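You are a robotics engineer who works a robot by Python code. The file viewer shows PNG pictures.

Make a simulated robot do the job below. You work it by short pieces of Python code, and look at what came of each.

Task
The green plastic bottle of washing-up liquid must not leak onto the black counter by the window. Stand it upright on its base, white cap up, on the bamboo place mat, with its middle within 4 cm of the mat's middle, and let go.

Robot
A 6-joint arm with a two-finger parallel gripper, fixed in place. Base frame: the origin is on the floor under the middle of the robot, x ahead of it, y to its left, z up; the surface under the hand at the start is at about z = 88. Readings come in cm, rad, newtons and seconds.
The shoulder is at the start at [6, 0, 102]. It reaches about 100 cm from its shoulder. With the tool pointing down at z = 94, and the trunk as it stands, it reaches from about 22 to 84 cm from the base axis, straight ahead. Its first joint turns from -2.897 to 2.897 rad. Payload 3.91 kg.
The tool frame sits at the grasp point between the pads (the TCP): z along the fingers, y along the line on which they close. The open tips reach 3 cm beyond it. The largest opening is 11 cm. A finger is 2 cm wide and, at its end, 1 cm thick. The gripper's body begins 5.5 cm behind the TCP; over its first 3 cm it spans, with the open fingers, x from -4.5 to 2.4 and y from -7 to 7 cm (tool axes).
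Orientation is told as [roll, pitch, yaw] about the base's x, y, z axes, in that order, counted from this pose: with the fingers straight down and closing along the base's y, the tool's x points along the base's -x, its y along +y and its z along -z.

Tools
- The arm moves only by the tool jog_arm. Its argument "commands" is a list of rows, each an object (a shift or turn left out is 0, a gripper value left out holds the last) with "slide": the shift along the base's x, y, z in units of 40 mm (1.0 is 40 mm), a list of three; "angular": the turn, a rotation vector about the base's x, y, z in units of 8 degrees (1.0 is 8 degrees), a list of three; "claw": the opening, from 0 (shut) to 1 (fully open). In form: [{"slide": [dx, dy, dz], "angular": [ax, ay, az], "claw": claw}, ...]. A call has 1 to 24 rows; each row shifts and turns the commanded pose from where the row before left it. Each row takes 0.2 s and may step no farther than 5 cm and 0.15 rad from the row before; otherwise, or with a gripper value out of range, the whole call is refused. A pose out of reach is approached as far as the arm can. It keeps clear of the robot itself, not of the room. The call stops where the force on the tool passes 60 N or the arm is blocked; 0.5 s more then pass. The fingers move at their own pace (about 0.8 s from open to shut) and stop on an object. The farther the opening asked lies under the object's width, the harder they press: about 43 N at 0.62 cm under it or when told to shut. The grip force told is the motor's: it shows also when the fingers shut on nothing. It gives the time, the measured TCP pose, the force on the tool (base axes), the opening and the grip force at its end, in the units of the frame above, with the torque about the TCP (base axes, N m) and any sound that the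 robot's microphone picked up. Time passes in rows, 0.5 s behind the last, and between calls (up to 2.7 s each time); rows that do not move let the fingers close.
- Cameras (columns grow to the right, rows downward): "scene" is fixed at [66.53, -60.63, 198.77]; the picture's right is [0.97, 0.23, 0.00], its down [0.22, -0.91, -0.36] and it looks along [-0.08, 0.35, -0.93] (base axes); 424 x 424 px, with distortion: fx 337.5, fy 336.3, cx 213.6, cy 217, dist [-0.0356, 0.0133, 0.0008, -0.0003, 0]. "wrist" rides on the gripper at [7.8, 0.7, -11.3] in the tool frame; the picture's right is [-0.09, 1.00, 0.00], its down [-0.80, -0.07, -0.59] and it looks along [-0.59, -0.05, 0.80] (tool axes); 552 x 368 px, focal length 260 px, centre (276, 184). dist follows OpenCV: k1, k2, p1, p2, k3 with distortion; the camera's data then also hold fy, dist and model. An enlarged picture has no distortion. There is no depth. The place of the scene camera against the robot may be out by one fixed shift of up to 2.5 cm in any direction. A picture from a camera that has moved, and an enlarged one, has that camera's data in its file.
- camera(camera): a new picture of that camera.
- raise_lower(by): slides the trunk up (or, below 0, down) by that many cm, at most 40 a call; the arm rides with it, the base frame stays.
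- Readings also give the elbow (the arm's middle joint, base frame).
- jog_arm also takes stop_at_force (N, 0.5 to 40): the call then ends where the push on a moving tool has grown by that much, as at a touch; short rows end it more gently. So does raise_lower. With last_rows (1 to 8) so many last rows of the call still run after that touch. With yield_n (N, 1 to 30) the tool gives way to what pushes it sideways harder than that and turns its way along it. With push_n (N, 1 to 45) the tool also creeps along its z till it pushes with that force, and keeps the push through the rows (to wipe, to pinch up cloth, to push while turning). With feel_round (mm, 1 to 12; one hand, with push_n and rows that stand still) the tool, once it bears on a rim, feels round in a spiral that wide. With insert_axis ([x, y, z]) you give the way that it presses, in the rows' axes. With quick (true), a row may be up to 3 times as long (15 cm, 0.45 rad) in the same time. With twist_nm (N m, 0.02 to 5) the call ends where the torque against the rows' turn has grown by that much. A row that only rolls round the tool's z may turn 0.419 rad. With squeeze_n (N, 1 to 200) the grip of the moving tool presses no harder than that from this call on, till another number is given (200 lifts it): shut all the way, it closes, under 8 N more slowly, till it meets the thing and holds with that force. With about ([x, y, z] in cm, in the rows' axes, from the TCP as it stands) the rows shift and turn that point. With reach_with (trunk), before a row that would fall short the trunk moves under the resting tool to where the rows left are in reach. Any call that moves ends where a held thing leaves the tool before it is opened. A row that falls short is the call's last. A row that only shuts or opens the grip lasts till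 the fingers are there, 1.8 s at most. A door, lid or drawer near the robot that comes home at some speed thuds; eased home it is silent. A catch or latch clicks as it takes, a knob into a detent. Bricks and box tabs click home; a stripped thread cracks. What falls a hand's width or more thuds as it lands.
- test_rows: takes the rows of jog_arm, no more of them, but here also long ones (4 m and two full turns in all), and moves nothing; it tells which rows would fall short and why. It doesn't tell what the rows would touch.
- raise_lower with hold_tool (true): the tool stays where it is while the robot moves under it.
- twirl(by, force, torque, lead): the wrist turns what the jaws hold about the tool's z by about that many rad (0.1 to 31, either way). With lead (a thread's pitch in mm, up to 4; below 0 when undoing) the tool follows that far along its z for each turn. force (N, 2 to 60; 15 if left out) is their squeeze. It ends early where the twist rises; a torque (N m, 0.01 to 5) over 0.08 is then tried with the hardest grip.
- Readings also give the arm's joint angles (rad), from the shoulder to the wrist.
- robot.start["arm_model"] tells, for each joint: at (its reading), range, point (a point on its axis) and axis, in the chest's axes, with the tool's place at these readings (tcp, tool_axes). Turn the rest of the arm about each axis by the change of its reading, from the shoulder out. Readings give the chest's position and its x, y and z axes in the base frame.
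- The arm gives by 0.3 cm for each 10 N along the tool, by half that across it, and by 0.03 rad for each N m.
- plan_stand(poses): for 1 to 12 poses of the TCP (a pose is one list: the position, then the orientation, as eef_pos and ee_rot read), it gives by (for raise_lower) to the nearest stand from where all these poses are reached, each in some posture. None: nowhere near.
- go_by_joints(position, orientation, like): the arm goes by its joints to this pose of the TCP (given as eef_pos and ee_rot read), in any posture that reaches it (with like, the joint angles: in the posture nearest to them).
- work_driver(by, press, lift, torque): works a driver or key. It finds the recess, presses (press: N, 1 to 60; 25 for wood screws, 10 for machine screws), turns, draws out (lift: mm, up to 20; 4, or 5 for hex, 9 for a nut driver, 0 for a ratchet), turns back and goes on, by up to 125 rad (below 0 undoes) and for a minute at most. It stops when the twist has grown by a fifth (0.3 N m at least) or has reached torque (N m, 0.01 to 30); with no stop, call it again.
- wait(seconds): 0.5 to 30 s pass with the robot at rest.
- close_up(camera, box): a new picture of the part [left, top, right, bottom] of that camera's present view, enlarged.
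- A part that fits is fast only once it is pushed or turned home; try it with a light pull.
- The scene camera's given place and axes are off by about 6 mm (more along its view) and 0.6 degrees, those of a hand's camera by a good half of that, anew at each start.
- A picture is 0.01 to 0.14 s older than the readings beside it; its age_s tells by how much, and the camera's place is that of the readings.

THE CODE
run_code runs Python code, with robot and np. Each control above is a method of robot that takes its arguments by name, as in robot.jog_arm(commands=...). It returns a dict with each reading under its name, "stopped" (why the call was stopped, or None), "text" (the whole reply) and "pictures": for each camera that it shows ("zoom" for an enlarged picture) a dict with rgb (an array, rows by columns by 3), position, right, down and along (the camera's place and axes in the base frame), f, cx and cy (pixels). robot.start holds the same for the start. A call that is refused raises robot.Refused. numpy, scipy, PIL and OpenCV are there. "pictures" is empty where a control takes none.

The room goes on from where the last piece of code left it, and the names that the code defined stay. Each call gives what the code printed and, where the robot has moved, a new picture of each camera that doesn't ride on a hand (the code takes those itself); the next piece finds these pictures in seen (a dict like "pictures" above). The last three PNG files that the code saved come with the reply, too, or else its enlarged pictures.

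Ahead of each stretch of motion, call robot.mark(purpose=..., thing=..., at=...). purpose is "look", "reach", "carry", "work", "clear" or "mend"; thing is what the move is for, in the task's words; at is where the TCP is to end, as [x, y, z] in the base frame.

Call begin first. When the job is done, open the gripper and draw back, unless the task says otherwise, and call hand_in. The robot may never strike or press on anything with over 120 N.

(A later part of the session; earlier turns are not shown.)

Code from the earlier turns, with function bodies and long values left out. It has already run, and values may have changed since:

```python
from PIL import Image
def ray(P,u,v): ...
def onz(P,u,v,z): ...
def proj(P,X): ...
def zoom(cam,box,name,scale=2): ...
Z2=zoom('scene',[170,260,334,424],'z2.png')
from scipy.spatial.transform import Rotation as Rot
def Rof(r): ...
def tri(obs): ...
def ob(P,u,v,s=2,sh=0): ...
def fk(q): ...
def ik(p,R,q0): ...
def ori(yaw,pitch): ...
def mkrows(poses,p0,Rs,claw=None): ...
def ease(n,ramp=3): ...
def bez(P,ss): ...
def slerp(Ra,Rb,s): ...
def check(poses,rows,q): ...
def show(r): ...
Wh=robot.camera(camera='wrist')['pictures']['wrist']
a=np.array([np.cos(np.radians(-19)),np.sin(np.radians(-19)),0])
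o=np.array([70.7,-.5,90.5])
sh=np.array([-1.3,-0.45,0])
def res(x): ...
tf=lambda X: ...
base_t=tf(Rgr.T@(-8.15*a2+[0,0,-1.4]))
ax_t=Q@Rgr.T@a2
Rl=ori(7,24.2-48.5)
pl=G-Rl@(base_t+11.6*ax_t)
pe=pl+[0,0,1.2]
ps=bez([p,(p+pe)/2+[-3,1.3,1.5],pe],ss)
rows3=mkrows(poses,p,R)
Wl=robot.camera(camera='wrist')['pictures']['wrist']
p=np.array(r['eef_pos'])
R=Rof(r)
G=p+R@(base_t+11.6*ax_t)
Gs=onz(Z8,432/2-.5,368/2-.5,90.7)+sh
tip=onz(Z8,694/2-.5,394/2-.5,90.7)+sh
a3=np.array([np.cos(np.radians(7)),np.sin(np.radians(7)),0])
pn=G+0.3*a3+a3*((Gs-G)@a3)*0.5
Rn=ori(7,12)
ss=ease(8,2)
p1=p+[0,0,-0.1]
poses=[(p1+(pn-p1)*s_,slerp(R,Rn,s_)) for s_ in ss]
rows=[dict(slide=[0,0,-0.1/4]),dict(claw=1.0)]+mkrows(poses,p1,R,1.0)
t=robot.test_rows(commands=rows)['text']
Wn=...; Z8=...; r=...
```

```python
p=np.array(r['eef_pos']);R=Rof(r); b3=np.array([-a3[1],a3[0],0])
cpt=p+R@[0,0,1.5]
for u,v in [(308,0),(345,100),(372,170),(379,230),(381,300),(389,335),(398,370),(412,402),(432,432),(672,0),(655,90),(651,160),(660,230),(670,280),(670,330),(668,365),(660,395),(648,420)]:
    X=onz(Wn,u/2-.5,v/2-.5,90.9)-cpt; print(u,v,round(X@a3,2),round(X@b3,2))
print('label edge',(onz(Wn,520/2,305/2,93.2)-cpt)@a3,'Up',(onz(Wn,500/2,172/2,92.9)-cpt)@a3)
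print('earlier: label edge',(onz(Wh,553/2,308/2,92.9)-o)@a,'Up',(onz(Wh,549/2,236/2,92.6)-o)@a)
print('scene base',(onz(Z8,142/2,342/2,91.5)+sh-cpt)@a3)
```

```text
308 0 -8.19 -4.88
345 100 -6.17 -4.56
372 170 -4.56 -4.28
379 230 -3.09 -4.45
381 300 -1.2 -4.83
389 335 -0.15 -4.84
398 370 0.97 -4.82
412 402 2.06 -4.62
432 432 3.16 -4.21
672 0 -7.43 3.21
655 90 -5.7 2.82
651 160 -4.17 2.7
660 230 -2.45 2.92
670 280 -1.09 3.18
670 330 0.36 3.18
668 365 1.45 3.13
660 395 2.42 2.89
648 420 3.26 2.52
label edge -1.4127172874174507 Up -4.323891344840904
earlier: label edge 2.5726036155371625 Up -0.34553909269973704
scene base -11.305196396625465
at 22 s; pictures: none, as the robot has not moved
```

```python
r=robot.jog_arm(commands=[dict(slide=[0.02,-0.2/4,0],claw=0.0),dict(claw=0.0),dict(claw=0.0),dict(claw=0.0)],squeeze_n=38); show(r)
Wc2=robot.camera(camera='wrist')['pictures']['wrist']
Image.fromarray(Wc2['rgb']).resize((1104,736),Image.LANCZOS).save('w.png')
p=np.array(r['eef_pos']);R=Rof(r); pg2,Rg2=p.copy(),R.copy()
Rp=ori(-3,np.degrees(r['ee_rot'][1])-90); pv=np.array([75.3,-56.7,103.0])
ss=ease(18,3)
ps=bez([p,p+[-1,0.5,11],[72,-55,108],pv],ss)
sr=np.r_[0,ease(16,3),1]
poses=[(a_,slerp(R,Rp,s_)) for a_,s_ in zip(ps,sr)]
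rows4=mkrows(poses,p,R); q=check(poses,rows4,r['joint angles'])
print(robot.test_rows(commands=rows4+[dict(slide=[0,0,-0.8])])['text'])
corn=np.array([Rg2.T@(-12.1*a3+sy*4*b3+[0,0,zz]) for sy in(-1,1) for zz in(-3.9,1.1)])
for pp,RR in poses: print((pp+corn@RR.T).min(0), pp+RR@[7.8,.7,-11.3])
```

```text
{'stopped': None, 'clock': 23.1, 'eef_pos': [62.83, -48.16, 92.16], 'ee_rot': [0.001, 0.212, 0.119], 'wrist_force': [1.3, -0.8, 0.5], 'mean force': [-0.22, -0.12, 0.22], 'wrist_torque': [-0.08, -0.05, 0.01], 'opening': 7.7, 'finger_force': 14.5, 'joint angles': [0.579, 1.356, 0.0, 0.204, -0.136, 1.742, -0.71], 'elbow': [40.13, -22.42, 115.9], "joints allow a turn about the tool's z of": [3.665, -2.269], 'trunk travel left (down, up)': [-43.5, 10.5], 'chest position': [0.16, -0.11, 101.93]}
[ 62.8  -48.15  92.55] [ 0.58  1.36  0.    0.18 -0.14  1.76 -0.71] 0.0 0.4 0.0
[ 62.76 -48.14  93.35] [ 0.58  1.33  0.    0.22 -0.12  1.73 -0.71] 0.0 0.79 0.03
[ 62.79 -48.17  94.53] [ 0.59  1.28  0.    0.29 -0.08  1.67 -0.71] 0.0 1.19 0.061
[ 62.96 -48.33  96.1 ] [ 0.61  1.22  0.    0.36 -0.03  1.58 -0.71] 0.0 1.58 0.091
[ 63.31 -48.6   97.62] [ 0.63  1.16  0.    0.43  0.04  1.47 -0.72] 0.0 1.58 0.121
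[ 63.83 -49.    99.06] [ 0.65  1.11  0.    0.49  0.12  1.37 -0.74] 0.0 1.58 0.121
[ 64.52 -49.51 100.4 ] [ 0.67  1.07  0.    0.52  0.21  1.28 -0.77] 0.0 1.58 0.121
[ 65.35 -50.11 101.6 ] [ 0.69  1.05  0.    0.55  0.3   1.2  -0.81] 0.0 1.58 0.121
[ 66.31 -50.8  102.65] [ 0.71  1.04  0.    0.56  0.4   1.12 -0.85] 0.0 1.58 0.121
[ 67.39 -51.56 103.54] [ 0.73  1.03  0.    0.56  0.51  1.04 -0.91] 0.0 1.58 0.121
[ 68.56 -52.37 104.23] [ 0.75  1.04  0.    0.56  0.63  0.97 -0.98] 0.0 1.58 0.121
[ 69.8  -53.23 104.72] [ 0.77  1.06  0.    0.55  0.76  0.91 -1.06] 0.0 1.58 0.121
[ 71.1  -54.1  104.95] [ 0.79  1.08  0.    0.53  0.91  0.86 -1.16] 0.0 1.58 0.121
[ 72.42 -54.97 104.89] [ 0.81  1.12  0.    0.5   1.07  0.82 -1.27] 0.0 1.58 0.121
[ 73.7  -55.78 104.46] [ 0.82  1.17  0.    0.46  1.2   0.8  -1.35] 0.0 1.58 0.091
[ 74.58 -56.3  103.85] [ 0.82  1.2  -0.    0.43  1.29  0.78 -1.41] 0.0 1.19 0.061
[ 75.08 -56.58 103.31] [ 0.83  1.23 -0.    0.41  1.33  0.78 -1.44] 0.0 0.79 0.03
[ 75.3 -56.7 103. ] [ 0.82  1.24 -0.    0.39  1.33  0.78 -1.44] 0.0 0.4 0.0
every row is in reach
[ 50.3  -53.59  88.65] [ 57.51 -48.08 105.24]
[ 50.25 -53.55  89.07] [ 57.09 -48.07 105.87]
[ 50.26 -53.53  89.53] [ 56.37 -48.1  106.69]
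[ 50.51 -53.59  90.03] [ 55.47 -48.24 107.63]
[ 51.12 -53.74  90.21] [ 54.48 -48.47 108.16]
[ 52.07 -54.01  90.43] [ 53.8  -48.81 108.46]
[ 53.37 -54.38  90.67] [ 53.43 -49.24 108.52]
[ 54.97 -54.86  90.93] [ 53.37 -49.76 108.33]
[ 56.86 -55.43  91.2 ] [ 53.61 -50.34 107.89]
[ 58.99 -56.09  91.46] [ 54.15 -50.98 107.2 ]
[ 61.34 -56.82  91.72] [ 54.98 -51.67 106.28]
[ 63.8  -57.6   91.96] [ 56.08 -52.38 105.11]
[ 66.36 -58.42  92.15] [ 57.44 -53.11 103.7 ]
[ 69.01 -59.24  92.22] [ 59.03 -53.83 102.  ]
[ 71.33 -60.03  92.01] [ 60.64 -54.53 100.37]
[ 72.91 -60.55  91.61] [ 61.79 -54.98  98.98]
[ 73.77 -60.83  91.19] [ 62.44 -55.22  98.06]
[ 73.99 -60.94  90.89] [ 62.67 -55.34  97.75]
at 23 s; pictures: scene, w.png
```

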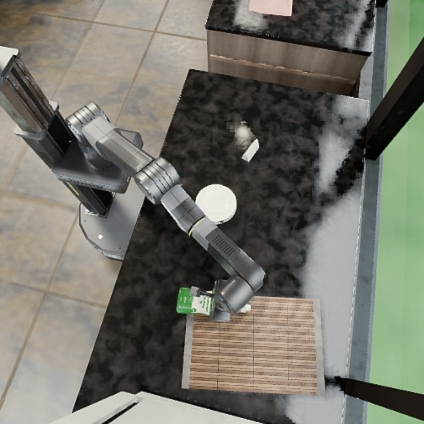

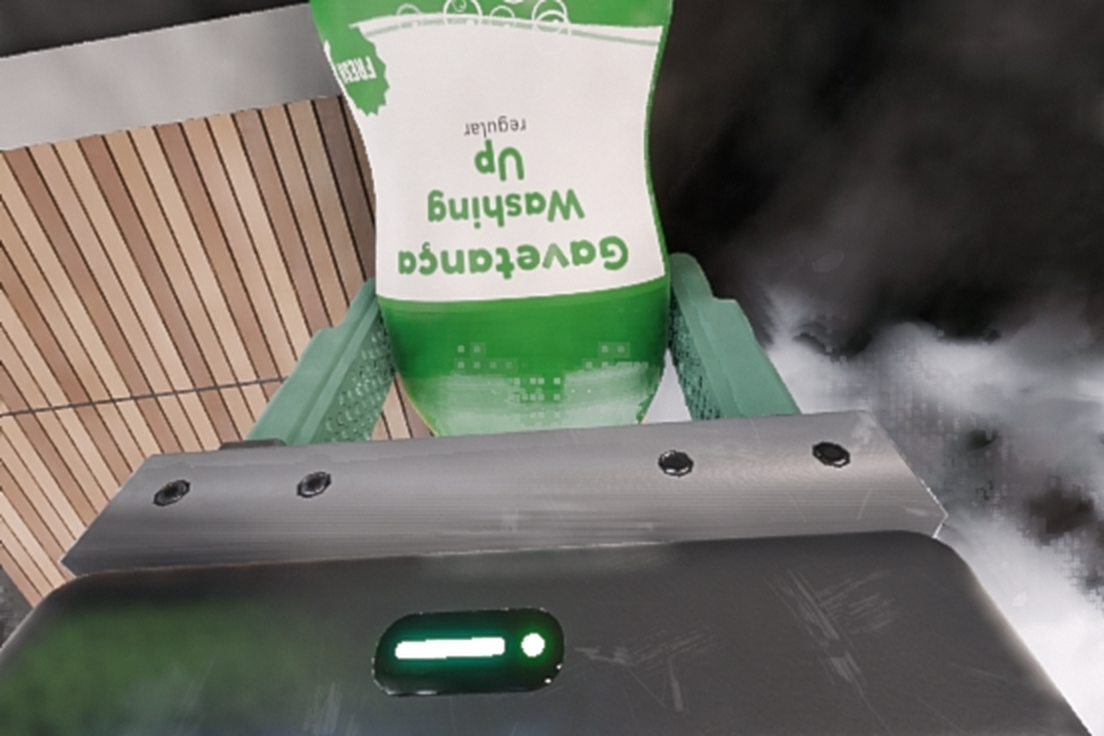

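```python
r=robot.wait(seconds=0.5); show(r)
Wc2=robot.camera(camera='wrist')['pictures']['wrist']
Image.fromarray(Wc2['rgb']).resize((1104,736),Image.LANCZOS).save('w0.png')
p=np.array(r['eef_pos']);R=Rof(r); pg2,Rg2=p.copy(),R.copy()
Rp=ori(-12,np.degrees(r['ee_rot'][1])-90); pv=np.array([75.2,-56.45,103.2])
ps=bez([p,p+[-1.5,1,12.5],[71,-54,109],pv],ss)
poses=[(a_,slerp(R,Rp,s_)) for a_,s_ in zip(ps,sr)]
rows4=mkrows(poses,p,R)
t=robot.test_rows(commands=rows4)['text'];print(t)
if r['finger_force']>32 and 'every row is in reach' in t:
    robot.mark(purpose='carry',thing='green bottle of washing-up liquid',at=[75.3,-56.45,100.5])
    r=robot.jog_arm(commands=rows4); show(r)
    Wv=robot.camera(camera='wrist')['pictures']['wrist']
    Image.fromarray(Wv['rgb']).resize((1104,736),Image.LANCZOS).save('w.png')
    Z7=zoom('scene',[170,260,334,424],'z2.png')
```

```text
{'stopped': None, 'clock': 23.6, 'eef_pos': [62.81, -48.14, 92.16], 'ee_rot': [0.002, 0.211, 0.121], 'wrist_force': [1.1, -1.5, 0.7], 'mean force': [0.38, -1.11, 0.55], 'wrist_torque': [-0.07, -0.02, 0.03], 'opening': 7.68, 'finger_force': 37.9, 'joint angles': [0.579, 1.354, 0.0, 0.208, -0.136, 1.738, -0.71], 'elbow': [40.12, -22.26, 116.05], 'trunk travel left (down, up)': [-43.5, 10.5], 'chest position': [0.15, -0.11, 101.93]}
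every row is in reach
{'stopped': 'stopped in row 9: the held thing left the tool; the commanded pose is now the measured one', 'clock': 25.4, 'eef_pos': [64.9, -49.65, 102.39], 'ee_rot': [-0.077, -0.463, 0.011], 'wrist_force': [0.5, 0.8, 0.3], 'wrist_torque': [0.0, -0.01, 0.01], 'opening': 6.18, 'finger_force': 0.1, 'joint angles': [0.677, 0.99, 0.0, 0.644, 0.253, 1.107, -0.74], 'elbow': [31.94, -20.92, 129.77], "joints allow a turn about the tool's z of": [3.665, -2.269], 'trunk travel left (down, up)': [-43.5, 10.5], 'chest position': [0.13, -0.13, 102.02], 'stopped in row 9': 'the held thing left the tool; the commanded pose is now the measured one'}
at 26 s; pictures: scene, w0.png, w.png, z2.png
```

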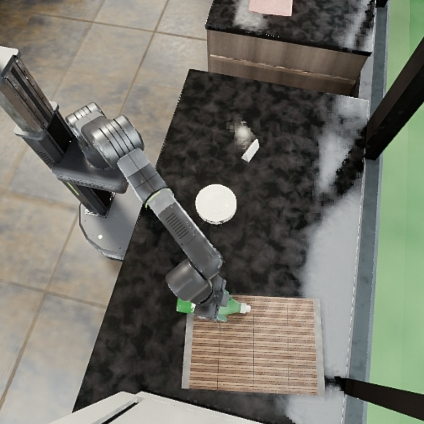

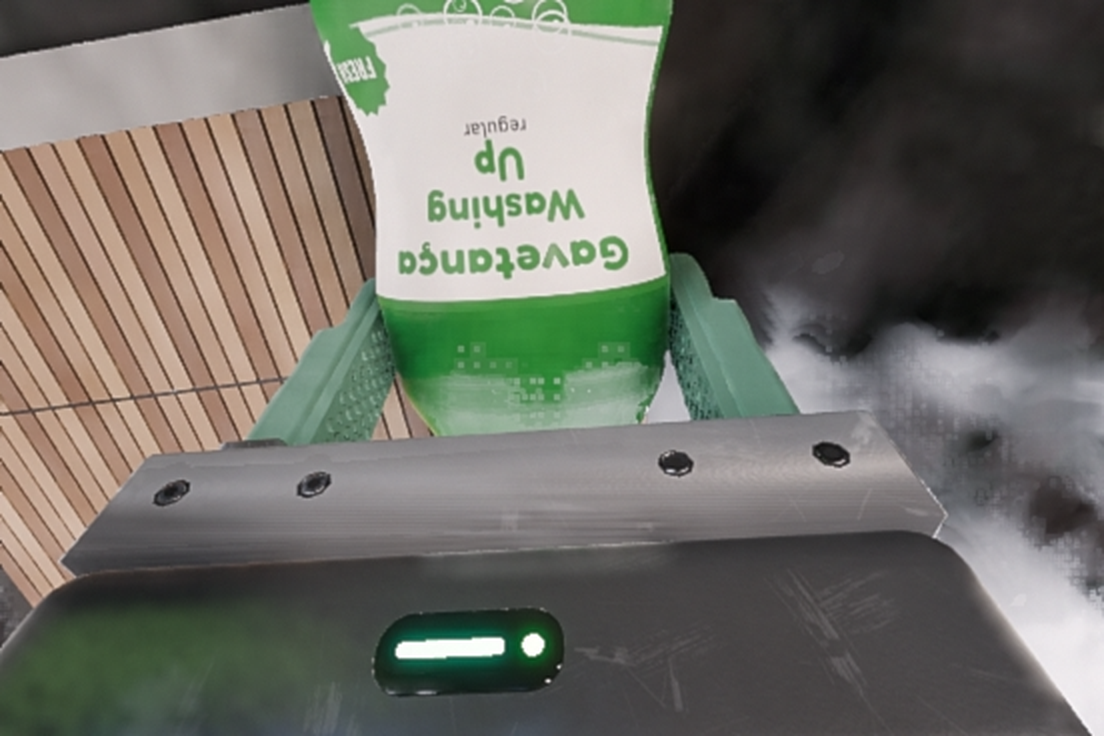

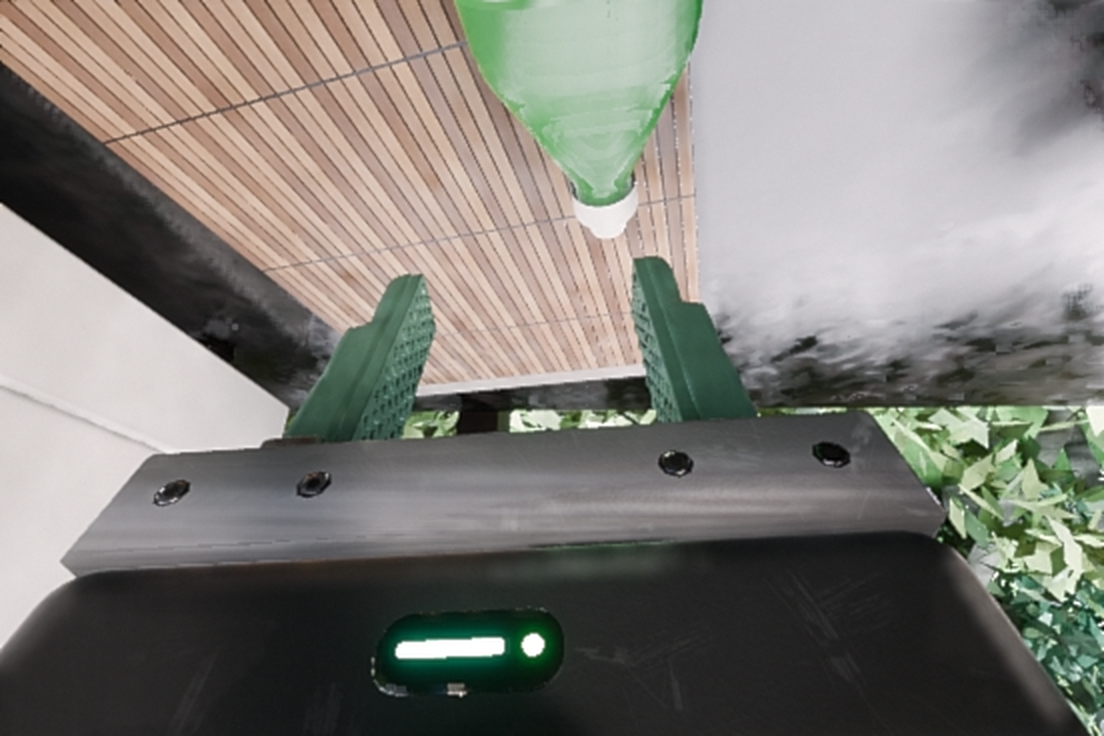

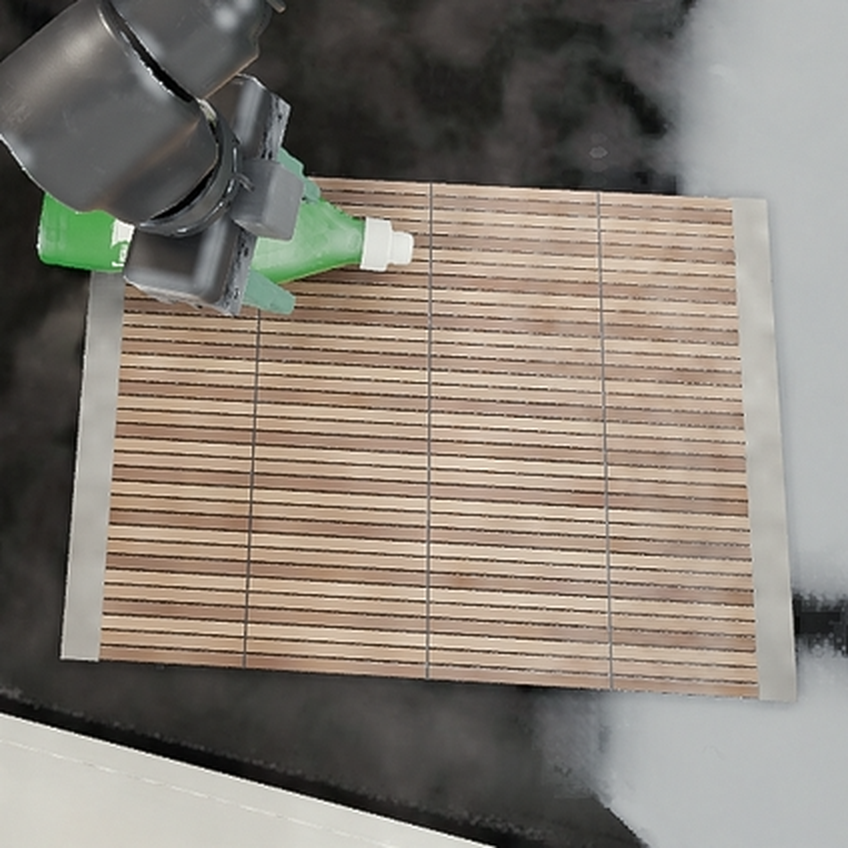

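```python
Wd=robot.camera(camera='wrist')['pictures']['wrist']
Image.fromarray(Wd['rgb']).resize((1104,736),Image.LANCZOS).save('w.png')
print(Wd['position'],Wv['position'],Wd['along'],Wv['along'])
Z10=zoom('scene',[160,255,270,365],'z5.png')
print('tip before',onz(Z8,697/2-.5,394/2-.5,90.8)+sh,'base corner before',onz(Z8,136/2-.5,436/2-.5,90.6)+sh)
print('tip now',onz(Z7,413/2-.5,248/2-.5,90.8)+sh,'base corner now',onz(Z7,40/2-.5,260/2-.5,90.6)+sh)
```

```text
[ 52.92 -48.37 109.13] [ 52.83 -48.19 109.09] [ 0.89 -0.11 -0.45] [ 0.89 -0.1  -0.45]
tip before [ 73.66 -46.69  90.8 ] base corner before [ 51.82 -53.64  90.6 ]
tip now [ 73.66 -47.4   90.8 ] base corner now [ 51.62 -53.41  90.6 ]
at 27 s; pictures: w.png, z5.png
```

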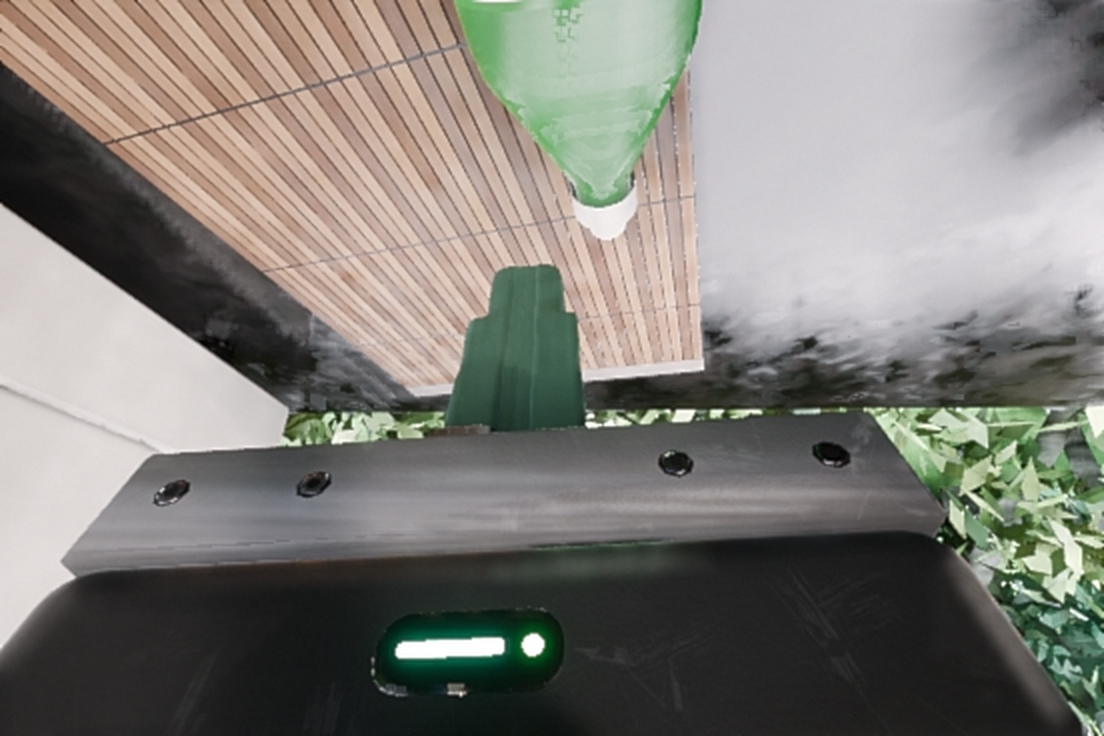

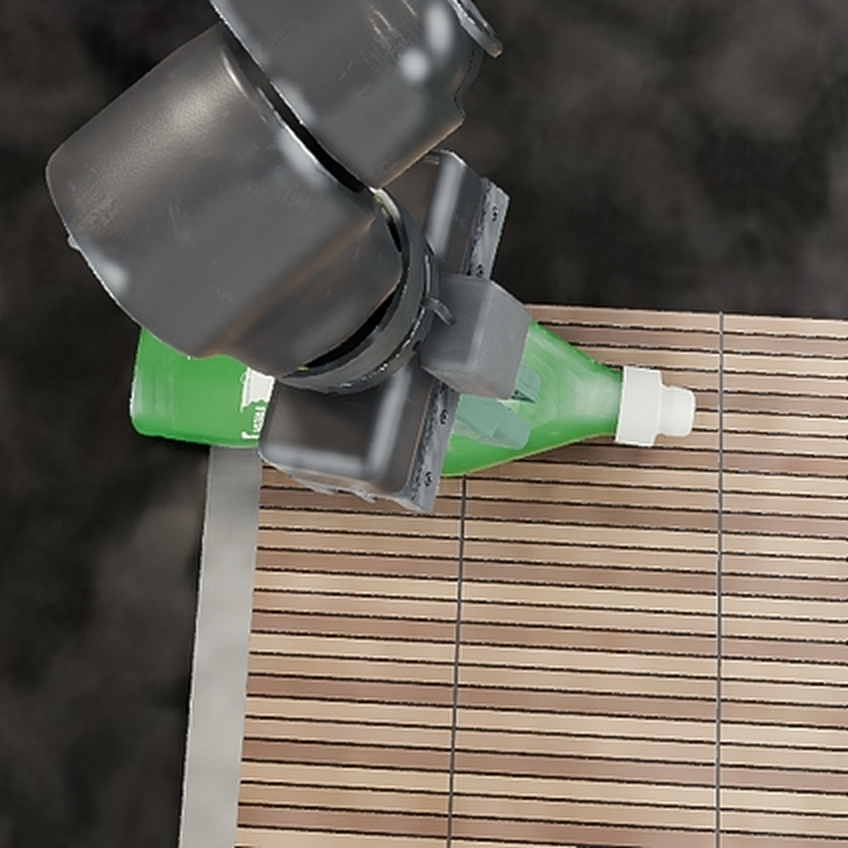

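```python
p=np.array(r['eef_pos']);R=Rof(r)
a4=np.array([np.cos(np.radians(4.6)),np.sin(np.radians(4.6)),0]);b4=np.array([-a4[1],a4[0],0])
pn=np.array([59.45,-48.67,91.95]);Rn=ori(4.6,18)
n=13; tt=np.arange(1,n+1)/n
ss=np.interp(tt**1.35,np.r_[0,tt],np.r_[0,ease(n,4)])
ps=bez([p,[59.3,-48.7,101],pn],ss)
sr=ease(n,2)
poses=[(a_,slerp(R,Rn,s_)) for a_,s_ in zip(ps,sr)]
rows=mkrows(poses,p,R,1.0); check(poses,rows,r['joint angles'])
t=robot.test_rows(commands=rows)['text'];print(t)
if 'every row is in reach' in t:
    robot.mark(purpose='mend',thing='green bottle of washing-up liquid',at=[float(x) for x in pn])
    r=robot.jog_arm(commands=rows); show(r)
    Wn=robot.camera(camera='wrist')['pictures']['wrist']
    Image.fromarray(Wn['rgb']).resize((1104,736),Image.LANCZOS).save('w.png')
    Z8=zoom('scene',[168,262,248,342],'z5.png')
```

```text
[ 64.79 -49.63 102.36] [ 0.67  1.   -0.    0.62  0.24  1.13 -0.73] 0.0 0.12 0.024
[ 64.61 -49.6  102.31] [ 0.67  1.02  0.    0.59  0.2   1.19 -0.71] 0.0 0.19 0.048
[ 64.2  -49.53 102.18] [ 0.66  1.04  0.    0.55  0.16  1.27 -0.69] 0.0 0.43 0.071
[ 63.59 -49.43 101.92] [ 0.65  1.06 -0.    0.51  0.11  1.34 -0.68] 0.0 0.67 0.071
[ 62.76 -49.29 101.44] [ 0.65  1.07 -0.    0.49  0.07  1.4  -0.68] 0.0 0.96 0.071
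[ 61.79 -49.12 100.59] [ 0.64  1.09 -0.    0.49  0.03  1.45 -0.68] 0.0 1.3 0.071
[ 60.9  -48.96  99.38] [ 0.64  1.11 -0.    0.49 -0.01  1.49 -0.68] 0.0 1.51 0.071
[ 60.24 -48.84  97.94] [ 0.63  1.14 -0.    0.48 -0.05  1.53 -0.68] 0.0 1.59 0.071
[ 59.8  -48.76  96.34] [ 0.62  1.17 -0.    0.46 -0.08  1.58 -0.68] 0.0 1.66 0.071
[ 59.55 -48.7   94.67] [ 0.61  1.22 -0.    0.42 -0.12  1.63 -0.68] 0.0 1.69 0.071
[ 59.46 -48.68  93.34] [ 0.6   1.27 -0.    0.36 -0.16  1.69 -0.68] 0.0 1.33 0.071
[ 59.45 -48.67  92.43] [ 0.6   1.31 -0.    0.31 -0.18  1.74 -0.69] 0.0 0.92 0.048
[ 59.45 -48.67  91.95] [ 0.59  1.34 -0.    0.28 -0.2   1.77 -0.69] 0.0 0.48 0.024
every row is in reach
{'stopped': None, 'clock': 30.0, 'eef_pos': [59.4, -48.86, 91.99], 'ee_rot': [0.002, 0.31, 0.079], 'wrist_force': [-0.4, -0.5, -0.5], 'wrist_torque': [-0.03, 0.01, 0.0], 'opening': 10.92, 'finger_force': 0.1, 'joint angles': [0.597, 1.321, 0.0, 0.305, -0.195, 1.754, -0.688], 'elbow': [39.77, -22.53, 117.48], "joints allow a turn about the tool's z of": [3.665, -2.269], 'trunk travel left (down, up)': [-43.5, 10.5], 'chest position': [0.18, -0.11, 102.02]}
at 30 s; pictures: scene, w.png, z5.png
```

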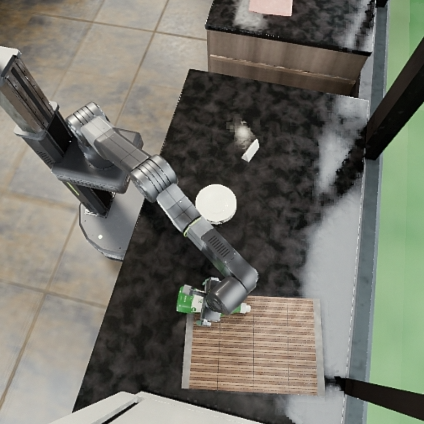

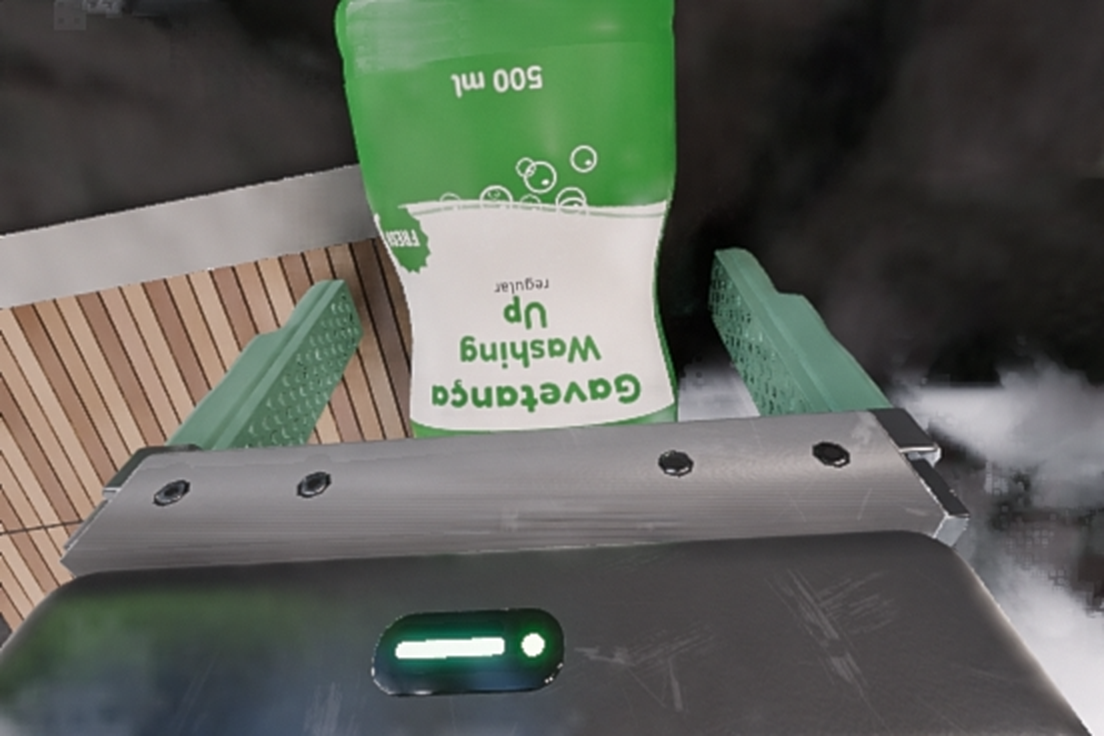

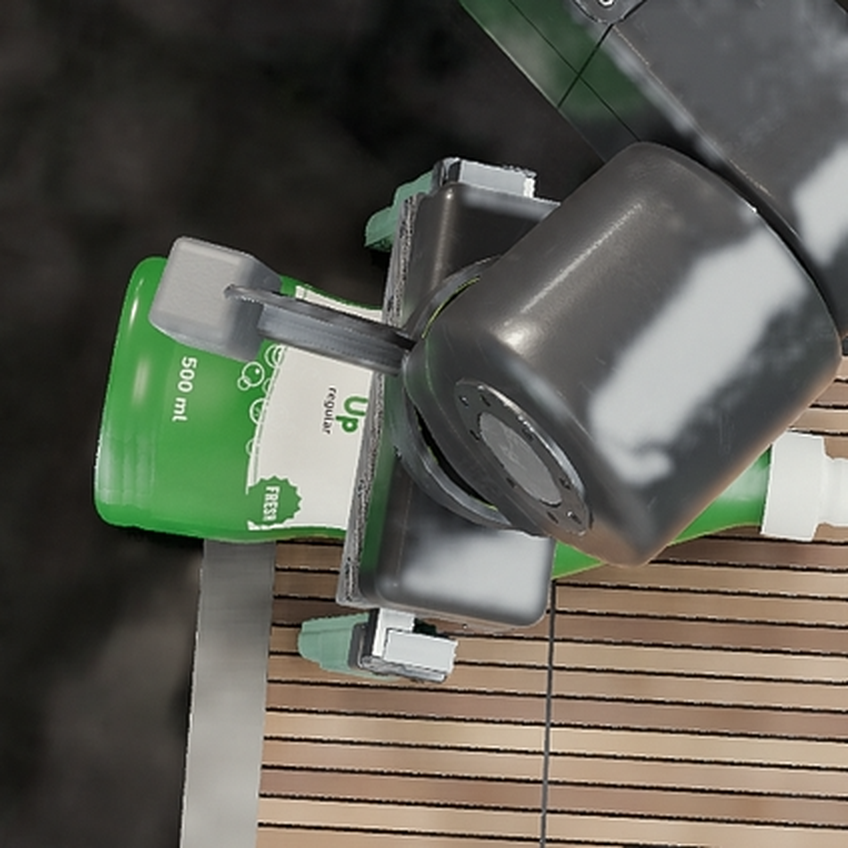

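```python
p=np.array(r['eef_pos']);R=Rof(r)
cpt=p+R@[0,0,1.3]; print(cpt)
for u,v in [(338,30),(350,110),(364,190),(385,240),(403,290),(411,330),(412,380),(411,430),(675,10),(676,100),(674,180),(665,235),(661,280),(666,330),(674,380),(678,415)]:
    X=onz(Wn,u/2-.5,v/2-.5,90.75)-cpt; print(u,v,round(X@a4,2),round(X@b4,2))
print('label edge',(onz(Wn,540/2,430/2,93.1)-cpt)@a4,'Up',(onz(Wn,527/2,315/2,92.8)-cpt)@a4)
for aa,bb in [((185,389),(497,81)),((251,375),(541,176)),((352,413),(527,315)),((331,411),(522,287))]:
    print(tri([ob(Z8,*aa,sh=sh),ob(Wn,*bb,sh=0.55*b4)]))
for xx in(-1,1): print((proj(Z8,p+R@[xx,-5.5,3]-sh)+.5)*2,(proj(Z8,p+R@[xx,5.5,3]-sh)+.5)*2)
```

```text
[ 59.   -48.89  90.75]
338 30 -7.77 -4.39
350 110 -6.01 -4.47
364 190 -4.08 -4.5
385 240 -2.76 -4.18
403 290 -1.35 -3.93
411 330 -0.18 -3.91
412 380 1.34 -4.14
411 430 2.97 -4.46
675 10 -7.44 3.75
676 100 -5.51 3.75
674 180 -3.64 3.68
665 235 -2.26 3.43
661 280 -1.06 3.3
666 330 0.38 3.42
674 380 1.93 3.63
678 415 3.06 3.74
label edge 2.181255811561978 Up -0.7905377127566553
(array([ 53.18, -49.36,  92.34]), [0.19215350647799587, 0.1921535064779947])
(array([ 54.97, -48.41,  90.85]), [0.04389810098190975, 0.04389810098190533])
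(array([ 58.33, -48.83,  91.95]), [0.06534979645251314, 0.06534979645252394])
(array([ 57.67, -48.93,  91.67]), [0.018249715980375704, 0.018249715980368945])
[361.69 621.29] [422.1  253.84]
[297.68 609.25] [360.65 240.67]
at 30 s; pictures: none, as the robot has not moved
```

```python
r=robot.jog_arm(commands=[dict(slide=[0.22/4,0.15/4,-0.1/4],claw=0.0)]+[dict(claw=0.0)]*4,squeeze_n=200); show(r)
Wc3=robot.camera(camera='wrist')['pictures']['wrist']
Image.fromarray(Wc3['rgb']).resize((1104,736),Image.LANCZOS).save('w0.png')
pg3=np.array(r['eef_pos']);Rg3=Rof(r)
if r['finger_force']>35 and r['opening']>6.5:
    robot.mark(purpose='carry',thing='green bottle of washing-up liquid',at=[75.5,-56.45,97.5])
    r=robot.jog_arm(commands=[dict(slide=[-0.05/4,0.05/4,0.3/4]),dict(slide=[-0.1/4,0.1/4,0.5/4]),dict(slide=[-0.05/4,0.05/4,0.4/4])]); show(r)
    Wt=robot.camera(camera='wrist')['pictures']['wrist']
    Image.fromarray(Wt['rgb']).resize((1104,736),Image.LANCZOS).save('w.png')
```

```text
{'stopped': None, 'clock': 31.1, 'eef_pos': [59.59, -48.64, 91.85], 'ee_rot': [0.005, 0.315, 0.082], 'wrist_force': [-0.6, -0.3, 0.6], 'mean force': [0.24, -0.26, -0.07], 'wrist_torque': [0.02, -0.02, -0.01], 'opening': 7.41, 'finger_force': 43.2, 'joint angles': [0.593, 1.332, 0.0, 0.286, -0.194, 1.77, -0.688], 'elbow': [39.75, -22.59, 117.29], "joints allow a turn about the tool's z of": [3.665, -2.269], 'trunk travel left (down, up)': [-43.5, 10.5], 'chest position': [0.23, -0.09, 102.04]}
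{'stopped': None, 'clock': 32.2, 'eef_pos': [59.55, -48.23, 93.08], 'ee_rot': [0.005, 0.315, 0.082], 'wrist_force': [0.9, -0.2, -4.8], 'wrist_torque': [-0.03, -0.03, -0.01], 'opening': 7.41, 'finger_force': 43.0, 'joint angles': [0.592, 1.307, 0.0, 0.304, -0.195, 1.777, -0.688], 'elbow': [39.47, -22.42, 117.95], "joints allow a turn about the tool's z of": [3.665, -2.269], 'trunk travel left (down, up)': [-43.5, 10.5], 'chest position': [0.26, -0.13, 102.04]}
at 32 s; pictures: scene, w0.png, w.png
```

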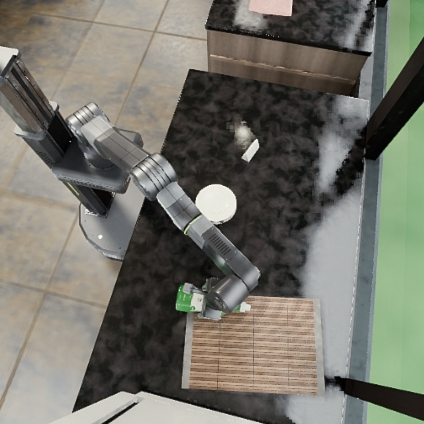

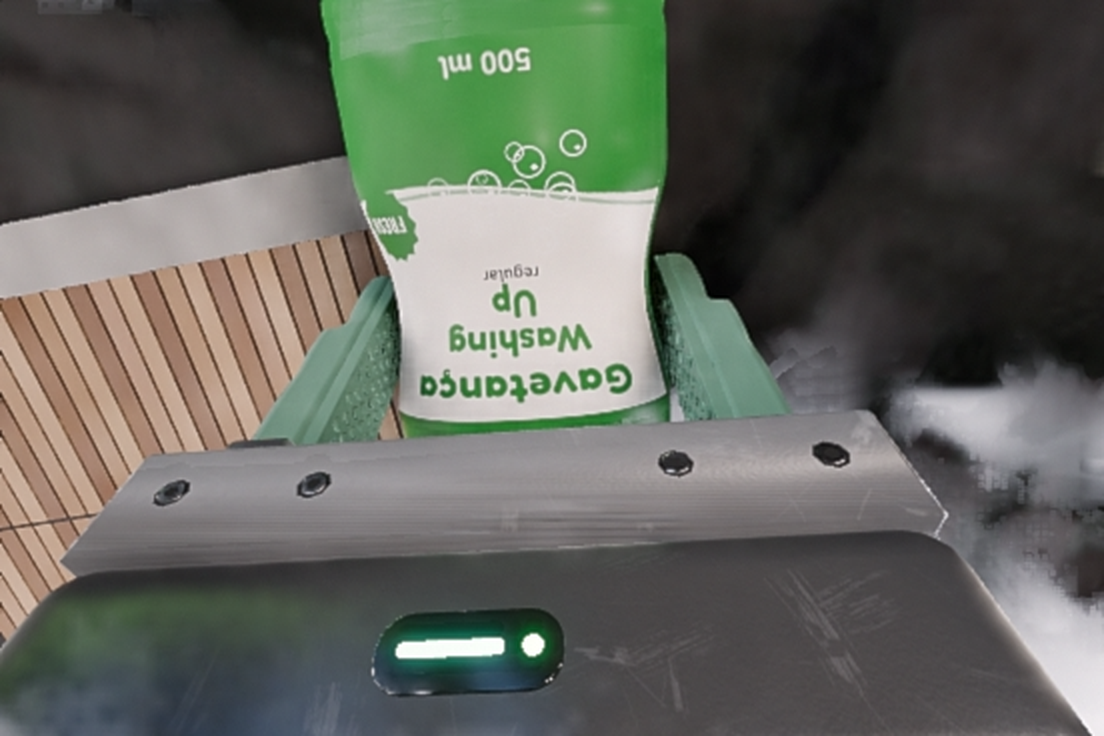

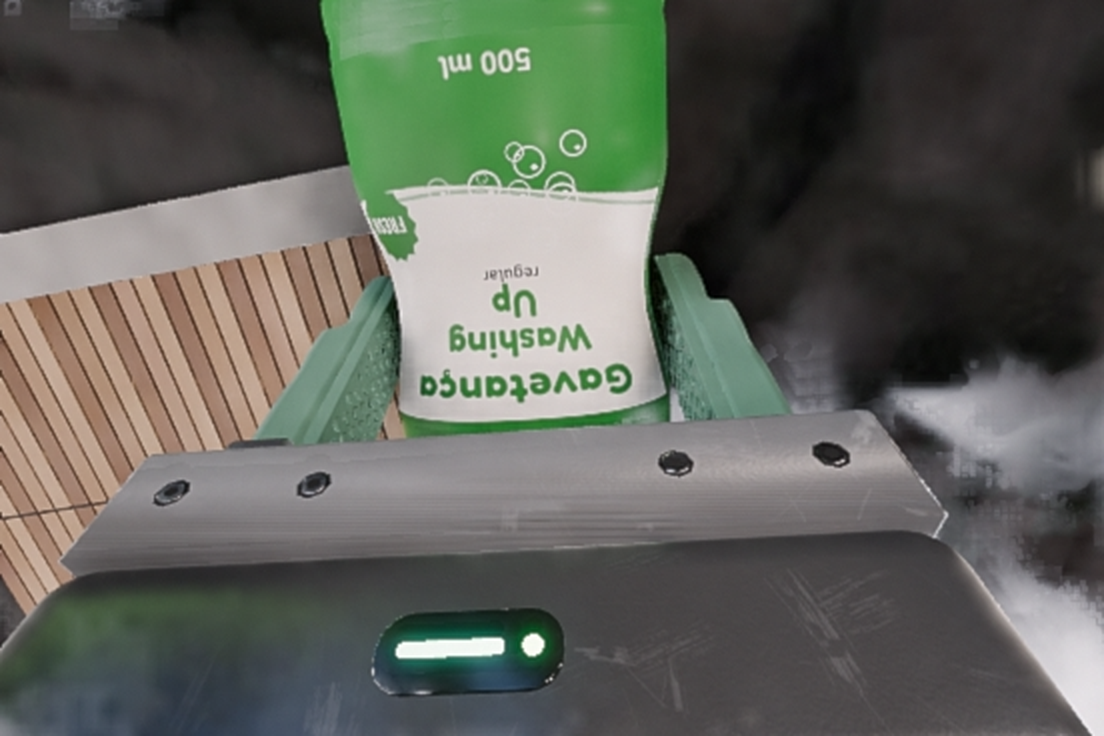

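```python
p=np.array(r['eef_pos']);R=Rof(r)
# turn that takes the bottle's lying axis to the vertical, then sets the heading
yaw0=0.082
Rp=Rot.from_euler('z',np.radians(-12)).as_matrix()@Rot.from_euler('y',np.radians(-89.5)).as_matrix()@Rot.from_euler('z',-yaw0).as_matrix()@Rg3
pv=np.array([75.5,-56.45,100.0])
ss=ease(20,3)
ps=bez([p,p+[0,0,9],[71,-54,104],pv],ss)
sr=np.r_[ease(19,3),1]
poses=[(a_,slerp(R,Rp,s_)) for a_,s_ in zip(ps,sr)]
rows5=mkrows(poses,p,R,0.0); q=check(poses,rows5,r['joint angles'])
corn=np.array([Rg3.T@(-9.3*a4+sy*4*b4+[0,0,zz]) for sy in(-1,1) for zz in(-3.6,1.4)])
low=[(pp+corn@RR.T).min(0)[2] for pp,RR in poses]; print(np.array(low))
t=robot.test_rows(commands=rows5+[dict(slide=[0,0,-0.8])])['text'];print(t)
if 'every row is in reach' in t and min(low)>89.3:
    r=robot.jog_arm(commands=rows5); show(r)
    Wv=robot.camera(camera='wrist')['pictures']['wrist']
    Image.fromarray(Wv['rgb']).resize((1104,736),Image.LANCZOS).save('w.png')
    Z7=zoom('scene',[170,260,334,424],'z2.png')
    Z8=zoom('scene',[220,310,292,382],'z5.png')
```

```text
[ 59.56 -48.23  93.42] [ 0.59  1.3   0.    0.31 -0.18  1.76 -0.68] 0.0 0.34 0.025
[ 59.6  -48.26  94.1 ] [ 0.6   1.26 -0.    0.36 -0.15  1.71 -0.68] 0.0 0.68 0.049
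[ 59.76 -48.34  95.1 ] [ 0.61  1.21 -0.    0.42 -0.12  1.64 -0.67] 0.0 1.02 0.074
[ 60.15 -48.53  96.39] [ 0.62  1.16 -0.    0.47 -0.06  1.55 -0.66] 0.0 1.36 0.099
[ 60.74 -48.83  97.58] [ 0.64  1.12  0.    0.51 -0.01  1.47 -0.66] 0.0 1.36 0.099
[ 61.51 -49.22  98.63] [ 0.65  1.09  0.    0.54  0.04  1.39 -0.66] 0.0 1.36 0.099
[ 62.41 -49.68  99.54] [ 0.66  1.07  0.    0.56  0.1   1.31 -0.67] 0.0 1.36 0.099
[ 63.42 -50.19 100.29] [ 0.67  1.05  0.    0.58  0.16  1.23 -0.68] 0.0 1.36 0.099
[ 64.51 -50.75 100.89] [ 0.68  1.04  0.    0.59  0.22  1.15 -0.7 ] 0.0 1.36 0.099
[ 65.65 -51.33 101.35] [ 0.7   1.03  0.    0.6   0.29  1.07 -0.72] 0.0 1.36 0.099
[ 66.83 -51.93 101.69] [ 0.71  1.03  0.    0.61  0.36  0.99 -0.75] 0.0 1.36 0.099
[ 68.02 -52.54 101.89] [ 0.72  1.04  0.    0.61  0.45  0.91 -0.8 ] 0.0 1.36 0.099
[ 69.23 -53.16 101.98] [ 0.73  1.05  0.    0.61  0.54  0.83 -0.85] 0.0 1.36 0.099
[ 70.44 -53.79 101.95] [ 0.74  1.07  0.    0.61  0.65  0.76 -0.92] 0.0 1.36 0.099
[ 71.64 -54.41 101.78] [ 0.75  1.09  0.    0.6   0.78  0.69 -1.01] 0.0 1.36 0.099
[ 72.82 -55.02 101.48] [ 0.76  1.12  0.    0.58  0.93  0.64 -1.12] 0.0 1.36 0.099
[ 73.95 -55.62 101.03] [ 0.76  1.15  0.    0.55  1.05  0.61 -1.21] 0.0 1.36 0.074
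[ 74.75 -56.05 100.57] [ 0.77  1.18  0.    0.52  1.14  0.59 -1.28] 0.0 1.02 0.049
[ 75.26 -56.32 100.2 ] [ 0.77  1.2   0.    0.5   1.18  0.58 -1.31] 0.0 0.68 0.025
[ 75.5  -56.45 100.  ] [ 0.77  1.21  0.    0.49  1.17  0.58 -1.3 ] 0.0 0.34 0.0
[89.58 89.79 90.12 90.54 90.93 91.25 91.49 91.66 91.78 91.84 91.87 91.88
 91.86 91.83 91.77 91.67 91.43 91.15 90.86 90.66]
every row is in reach
{'stopped': None, 'clock': 36.7, 'eef_pos': [75.47, -56.49, 99.95], 'ee_rot': [0.011, -1.242, -0.214], 'wrist_force': [-0.3, 0.0, -5.4], 'wrist_torque': [0.02, 0.07, -0.01], 'opening': 7.41, 'finger_force': 42.7, 'joint angles': [0.771, 1.197, 0.0, 0.503, 1.171, 0.583, -1.302], 'elbow': [33.0, -26.51, 122.33], "joints allow a turn about the tool's z of": [4.189, -1.571], 'trunk travel left (down, up)': [-43.5, 10.5], 'chest position': [0.15, -0.28, 102.02]}
at 37 s; pictures: scene, w.png, z2.png, z5.png
```

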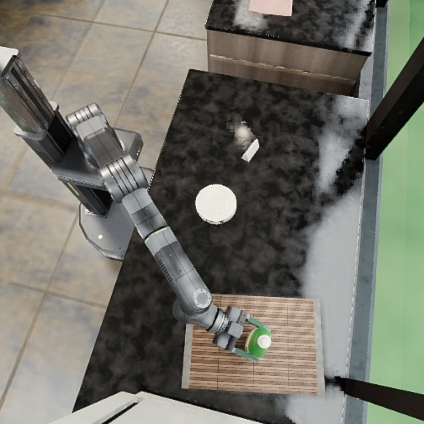

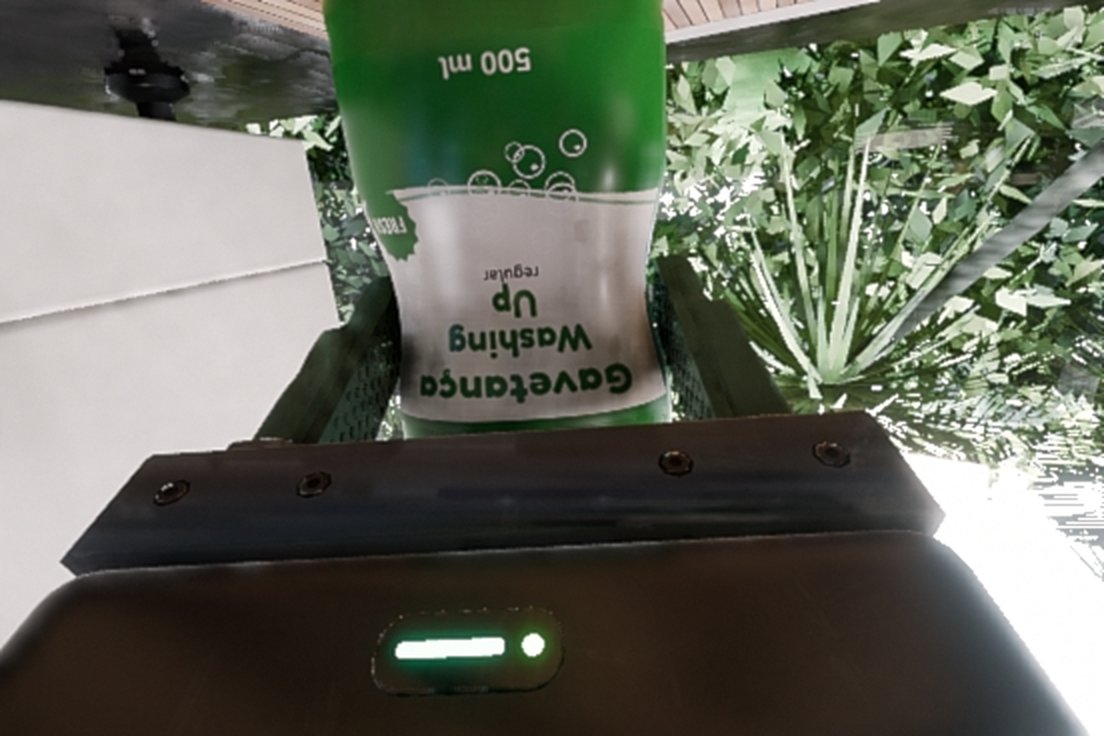

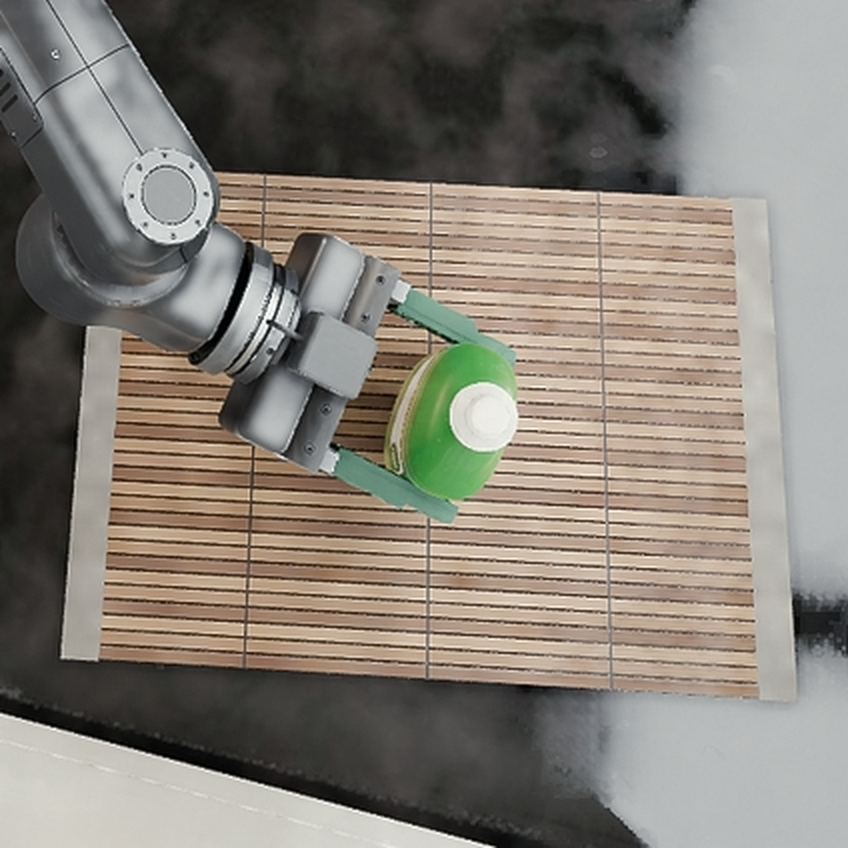

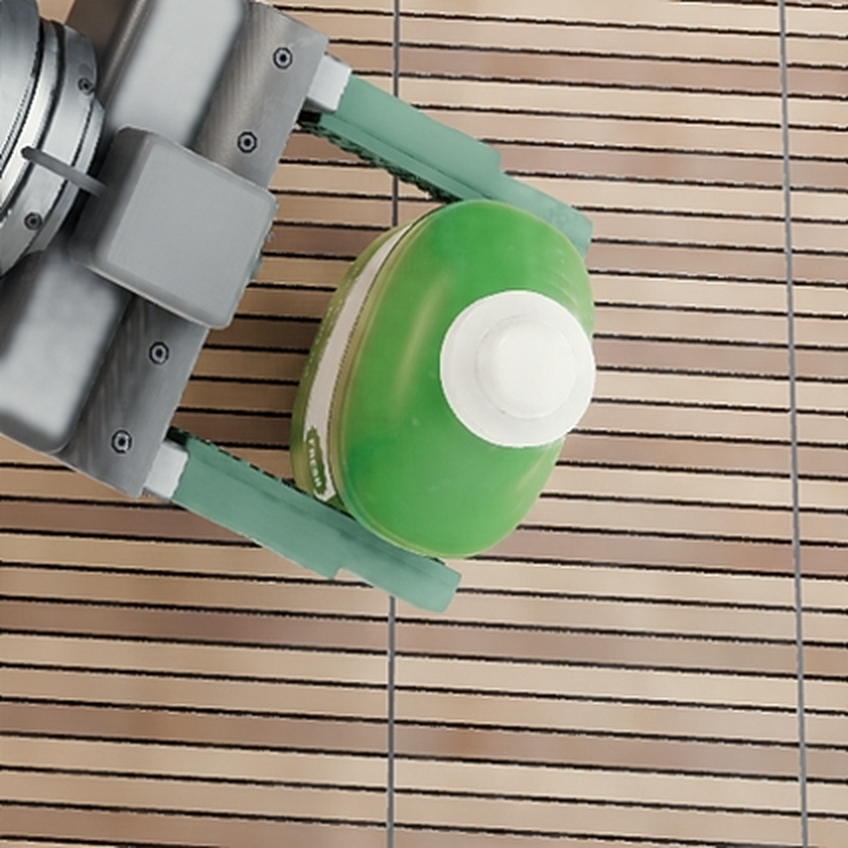

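```python
p=np.array(r['eef_pos']);R=Rof(r); zb=p[2]-9.2
top=onz(Z8,531/2-.5,367/2-.5,zb+23)+sh; cap=onz(Z8,521/2-.5,368/2-.5,zb+21)+sh
body=onz(Z8,467/2-.5,379/2-.5,zb+12.3)+sh
mat=np.mean([onz(Z2,u/2-.5,v/2-.5,88.3) for u,v in [(100,165),(767,199),(797,702),(61,659)]],0)+sh
print(top,cap,body,mat,np.degrees((top-body)[:2]/10.7))
print('expected axis',p+R@Rg3.T@[0,0,-1.15], R@Rg3.T@a4)
print('base near side',onz(Z8,303/2-.5,350/2-.5,zb+1)+sh,'upper near side',onz(Z8,364/2-.5,342/2-.5,zb+11)+sh)
```

```text
[ 76.86 -56.93 113.75] [ 76.93 -56.91 111.75] [ 76.94 -57.01 103.05] [ 76.83 -56.69  88.3 ] [-0.41  0.42]
expected axis [ 76.6  -56.73  99.93] [ 0.01 -0.01  1.  ]
base near side [ 74.07 -56.83  91.75] upper near side [ 74.6  -56.72 101.75]
at 37 s; pictures: none, as the robot has not moved
```

```python
r=robot.jog_arm(commands=[dict(slide=[0,0.02,-0.45/4],claw=0.0)]*3+[dict(slide=[0,0,-0.2/4],claw=0.0)]*12,stop_at_force=5); show(r)
Wl=robot.camera(camera='wrist')['pictures']['wrist']
Image.fromarray(Wl['rgb']).resize((1104,736),Image.LANCZOS).save('w.png')
Z8=zoom('scene',[220,310,292,382],'z5.png')
```

```text
{'stopped': "stopped in row 14: the force on the tool changed by as much as was asked; the commanded pose now lies on the row's line, as far along as the tool got", 'clock': 40.1, 'eef_pos': [75.35, -56.29, 96.98], 'ee_rot': [0.017, -1.247, -0.224], 'wrist_force': [-0.1, 1.4, -1.6], 'wrist_torque': [0.11, -0.03, 0.0], 'opening': 7.41, 'finger_force': 42.9, 'joint angles': [0.775, 1.23, 0.0, 0.513, 1.243, 0.572, -1.382], 'elbow': [34.1, -27.34, 120.93], "joints allow a turn about the tool's z of": [4.363, -1.571], 'trunk travel left (down, up)': [-43.5, 10.5], 'chest position': [0.12, -0.26, 102.01], 'stopped in row 14': "the force on the tool changed by as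 much as was asked; the commanded pose now lies on the row's line, as far along as the tool got"}
at 40 s; pictures: scene, w.png, z5.png
```

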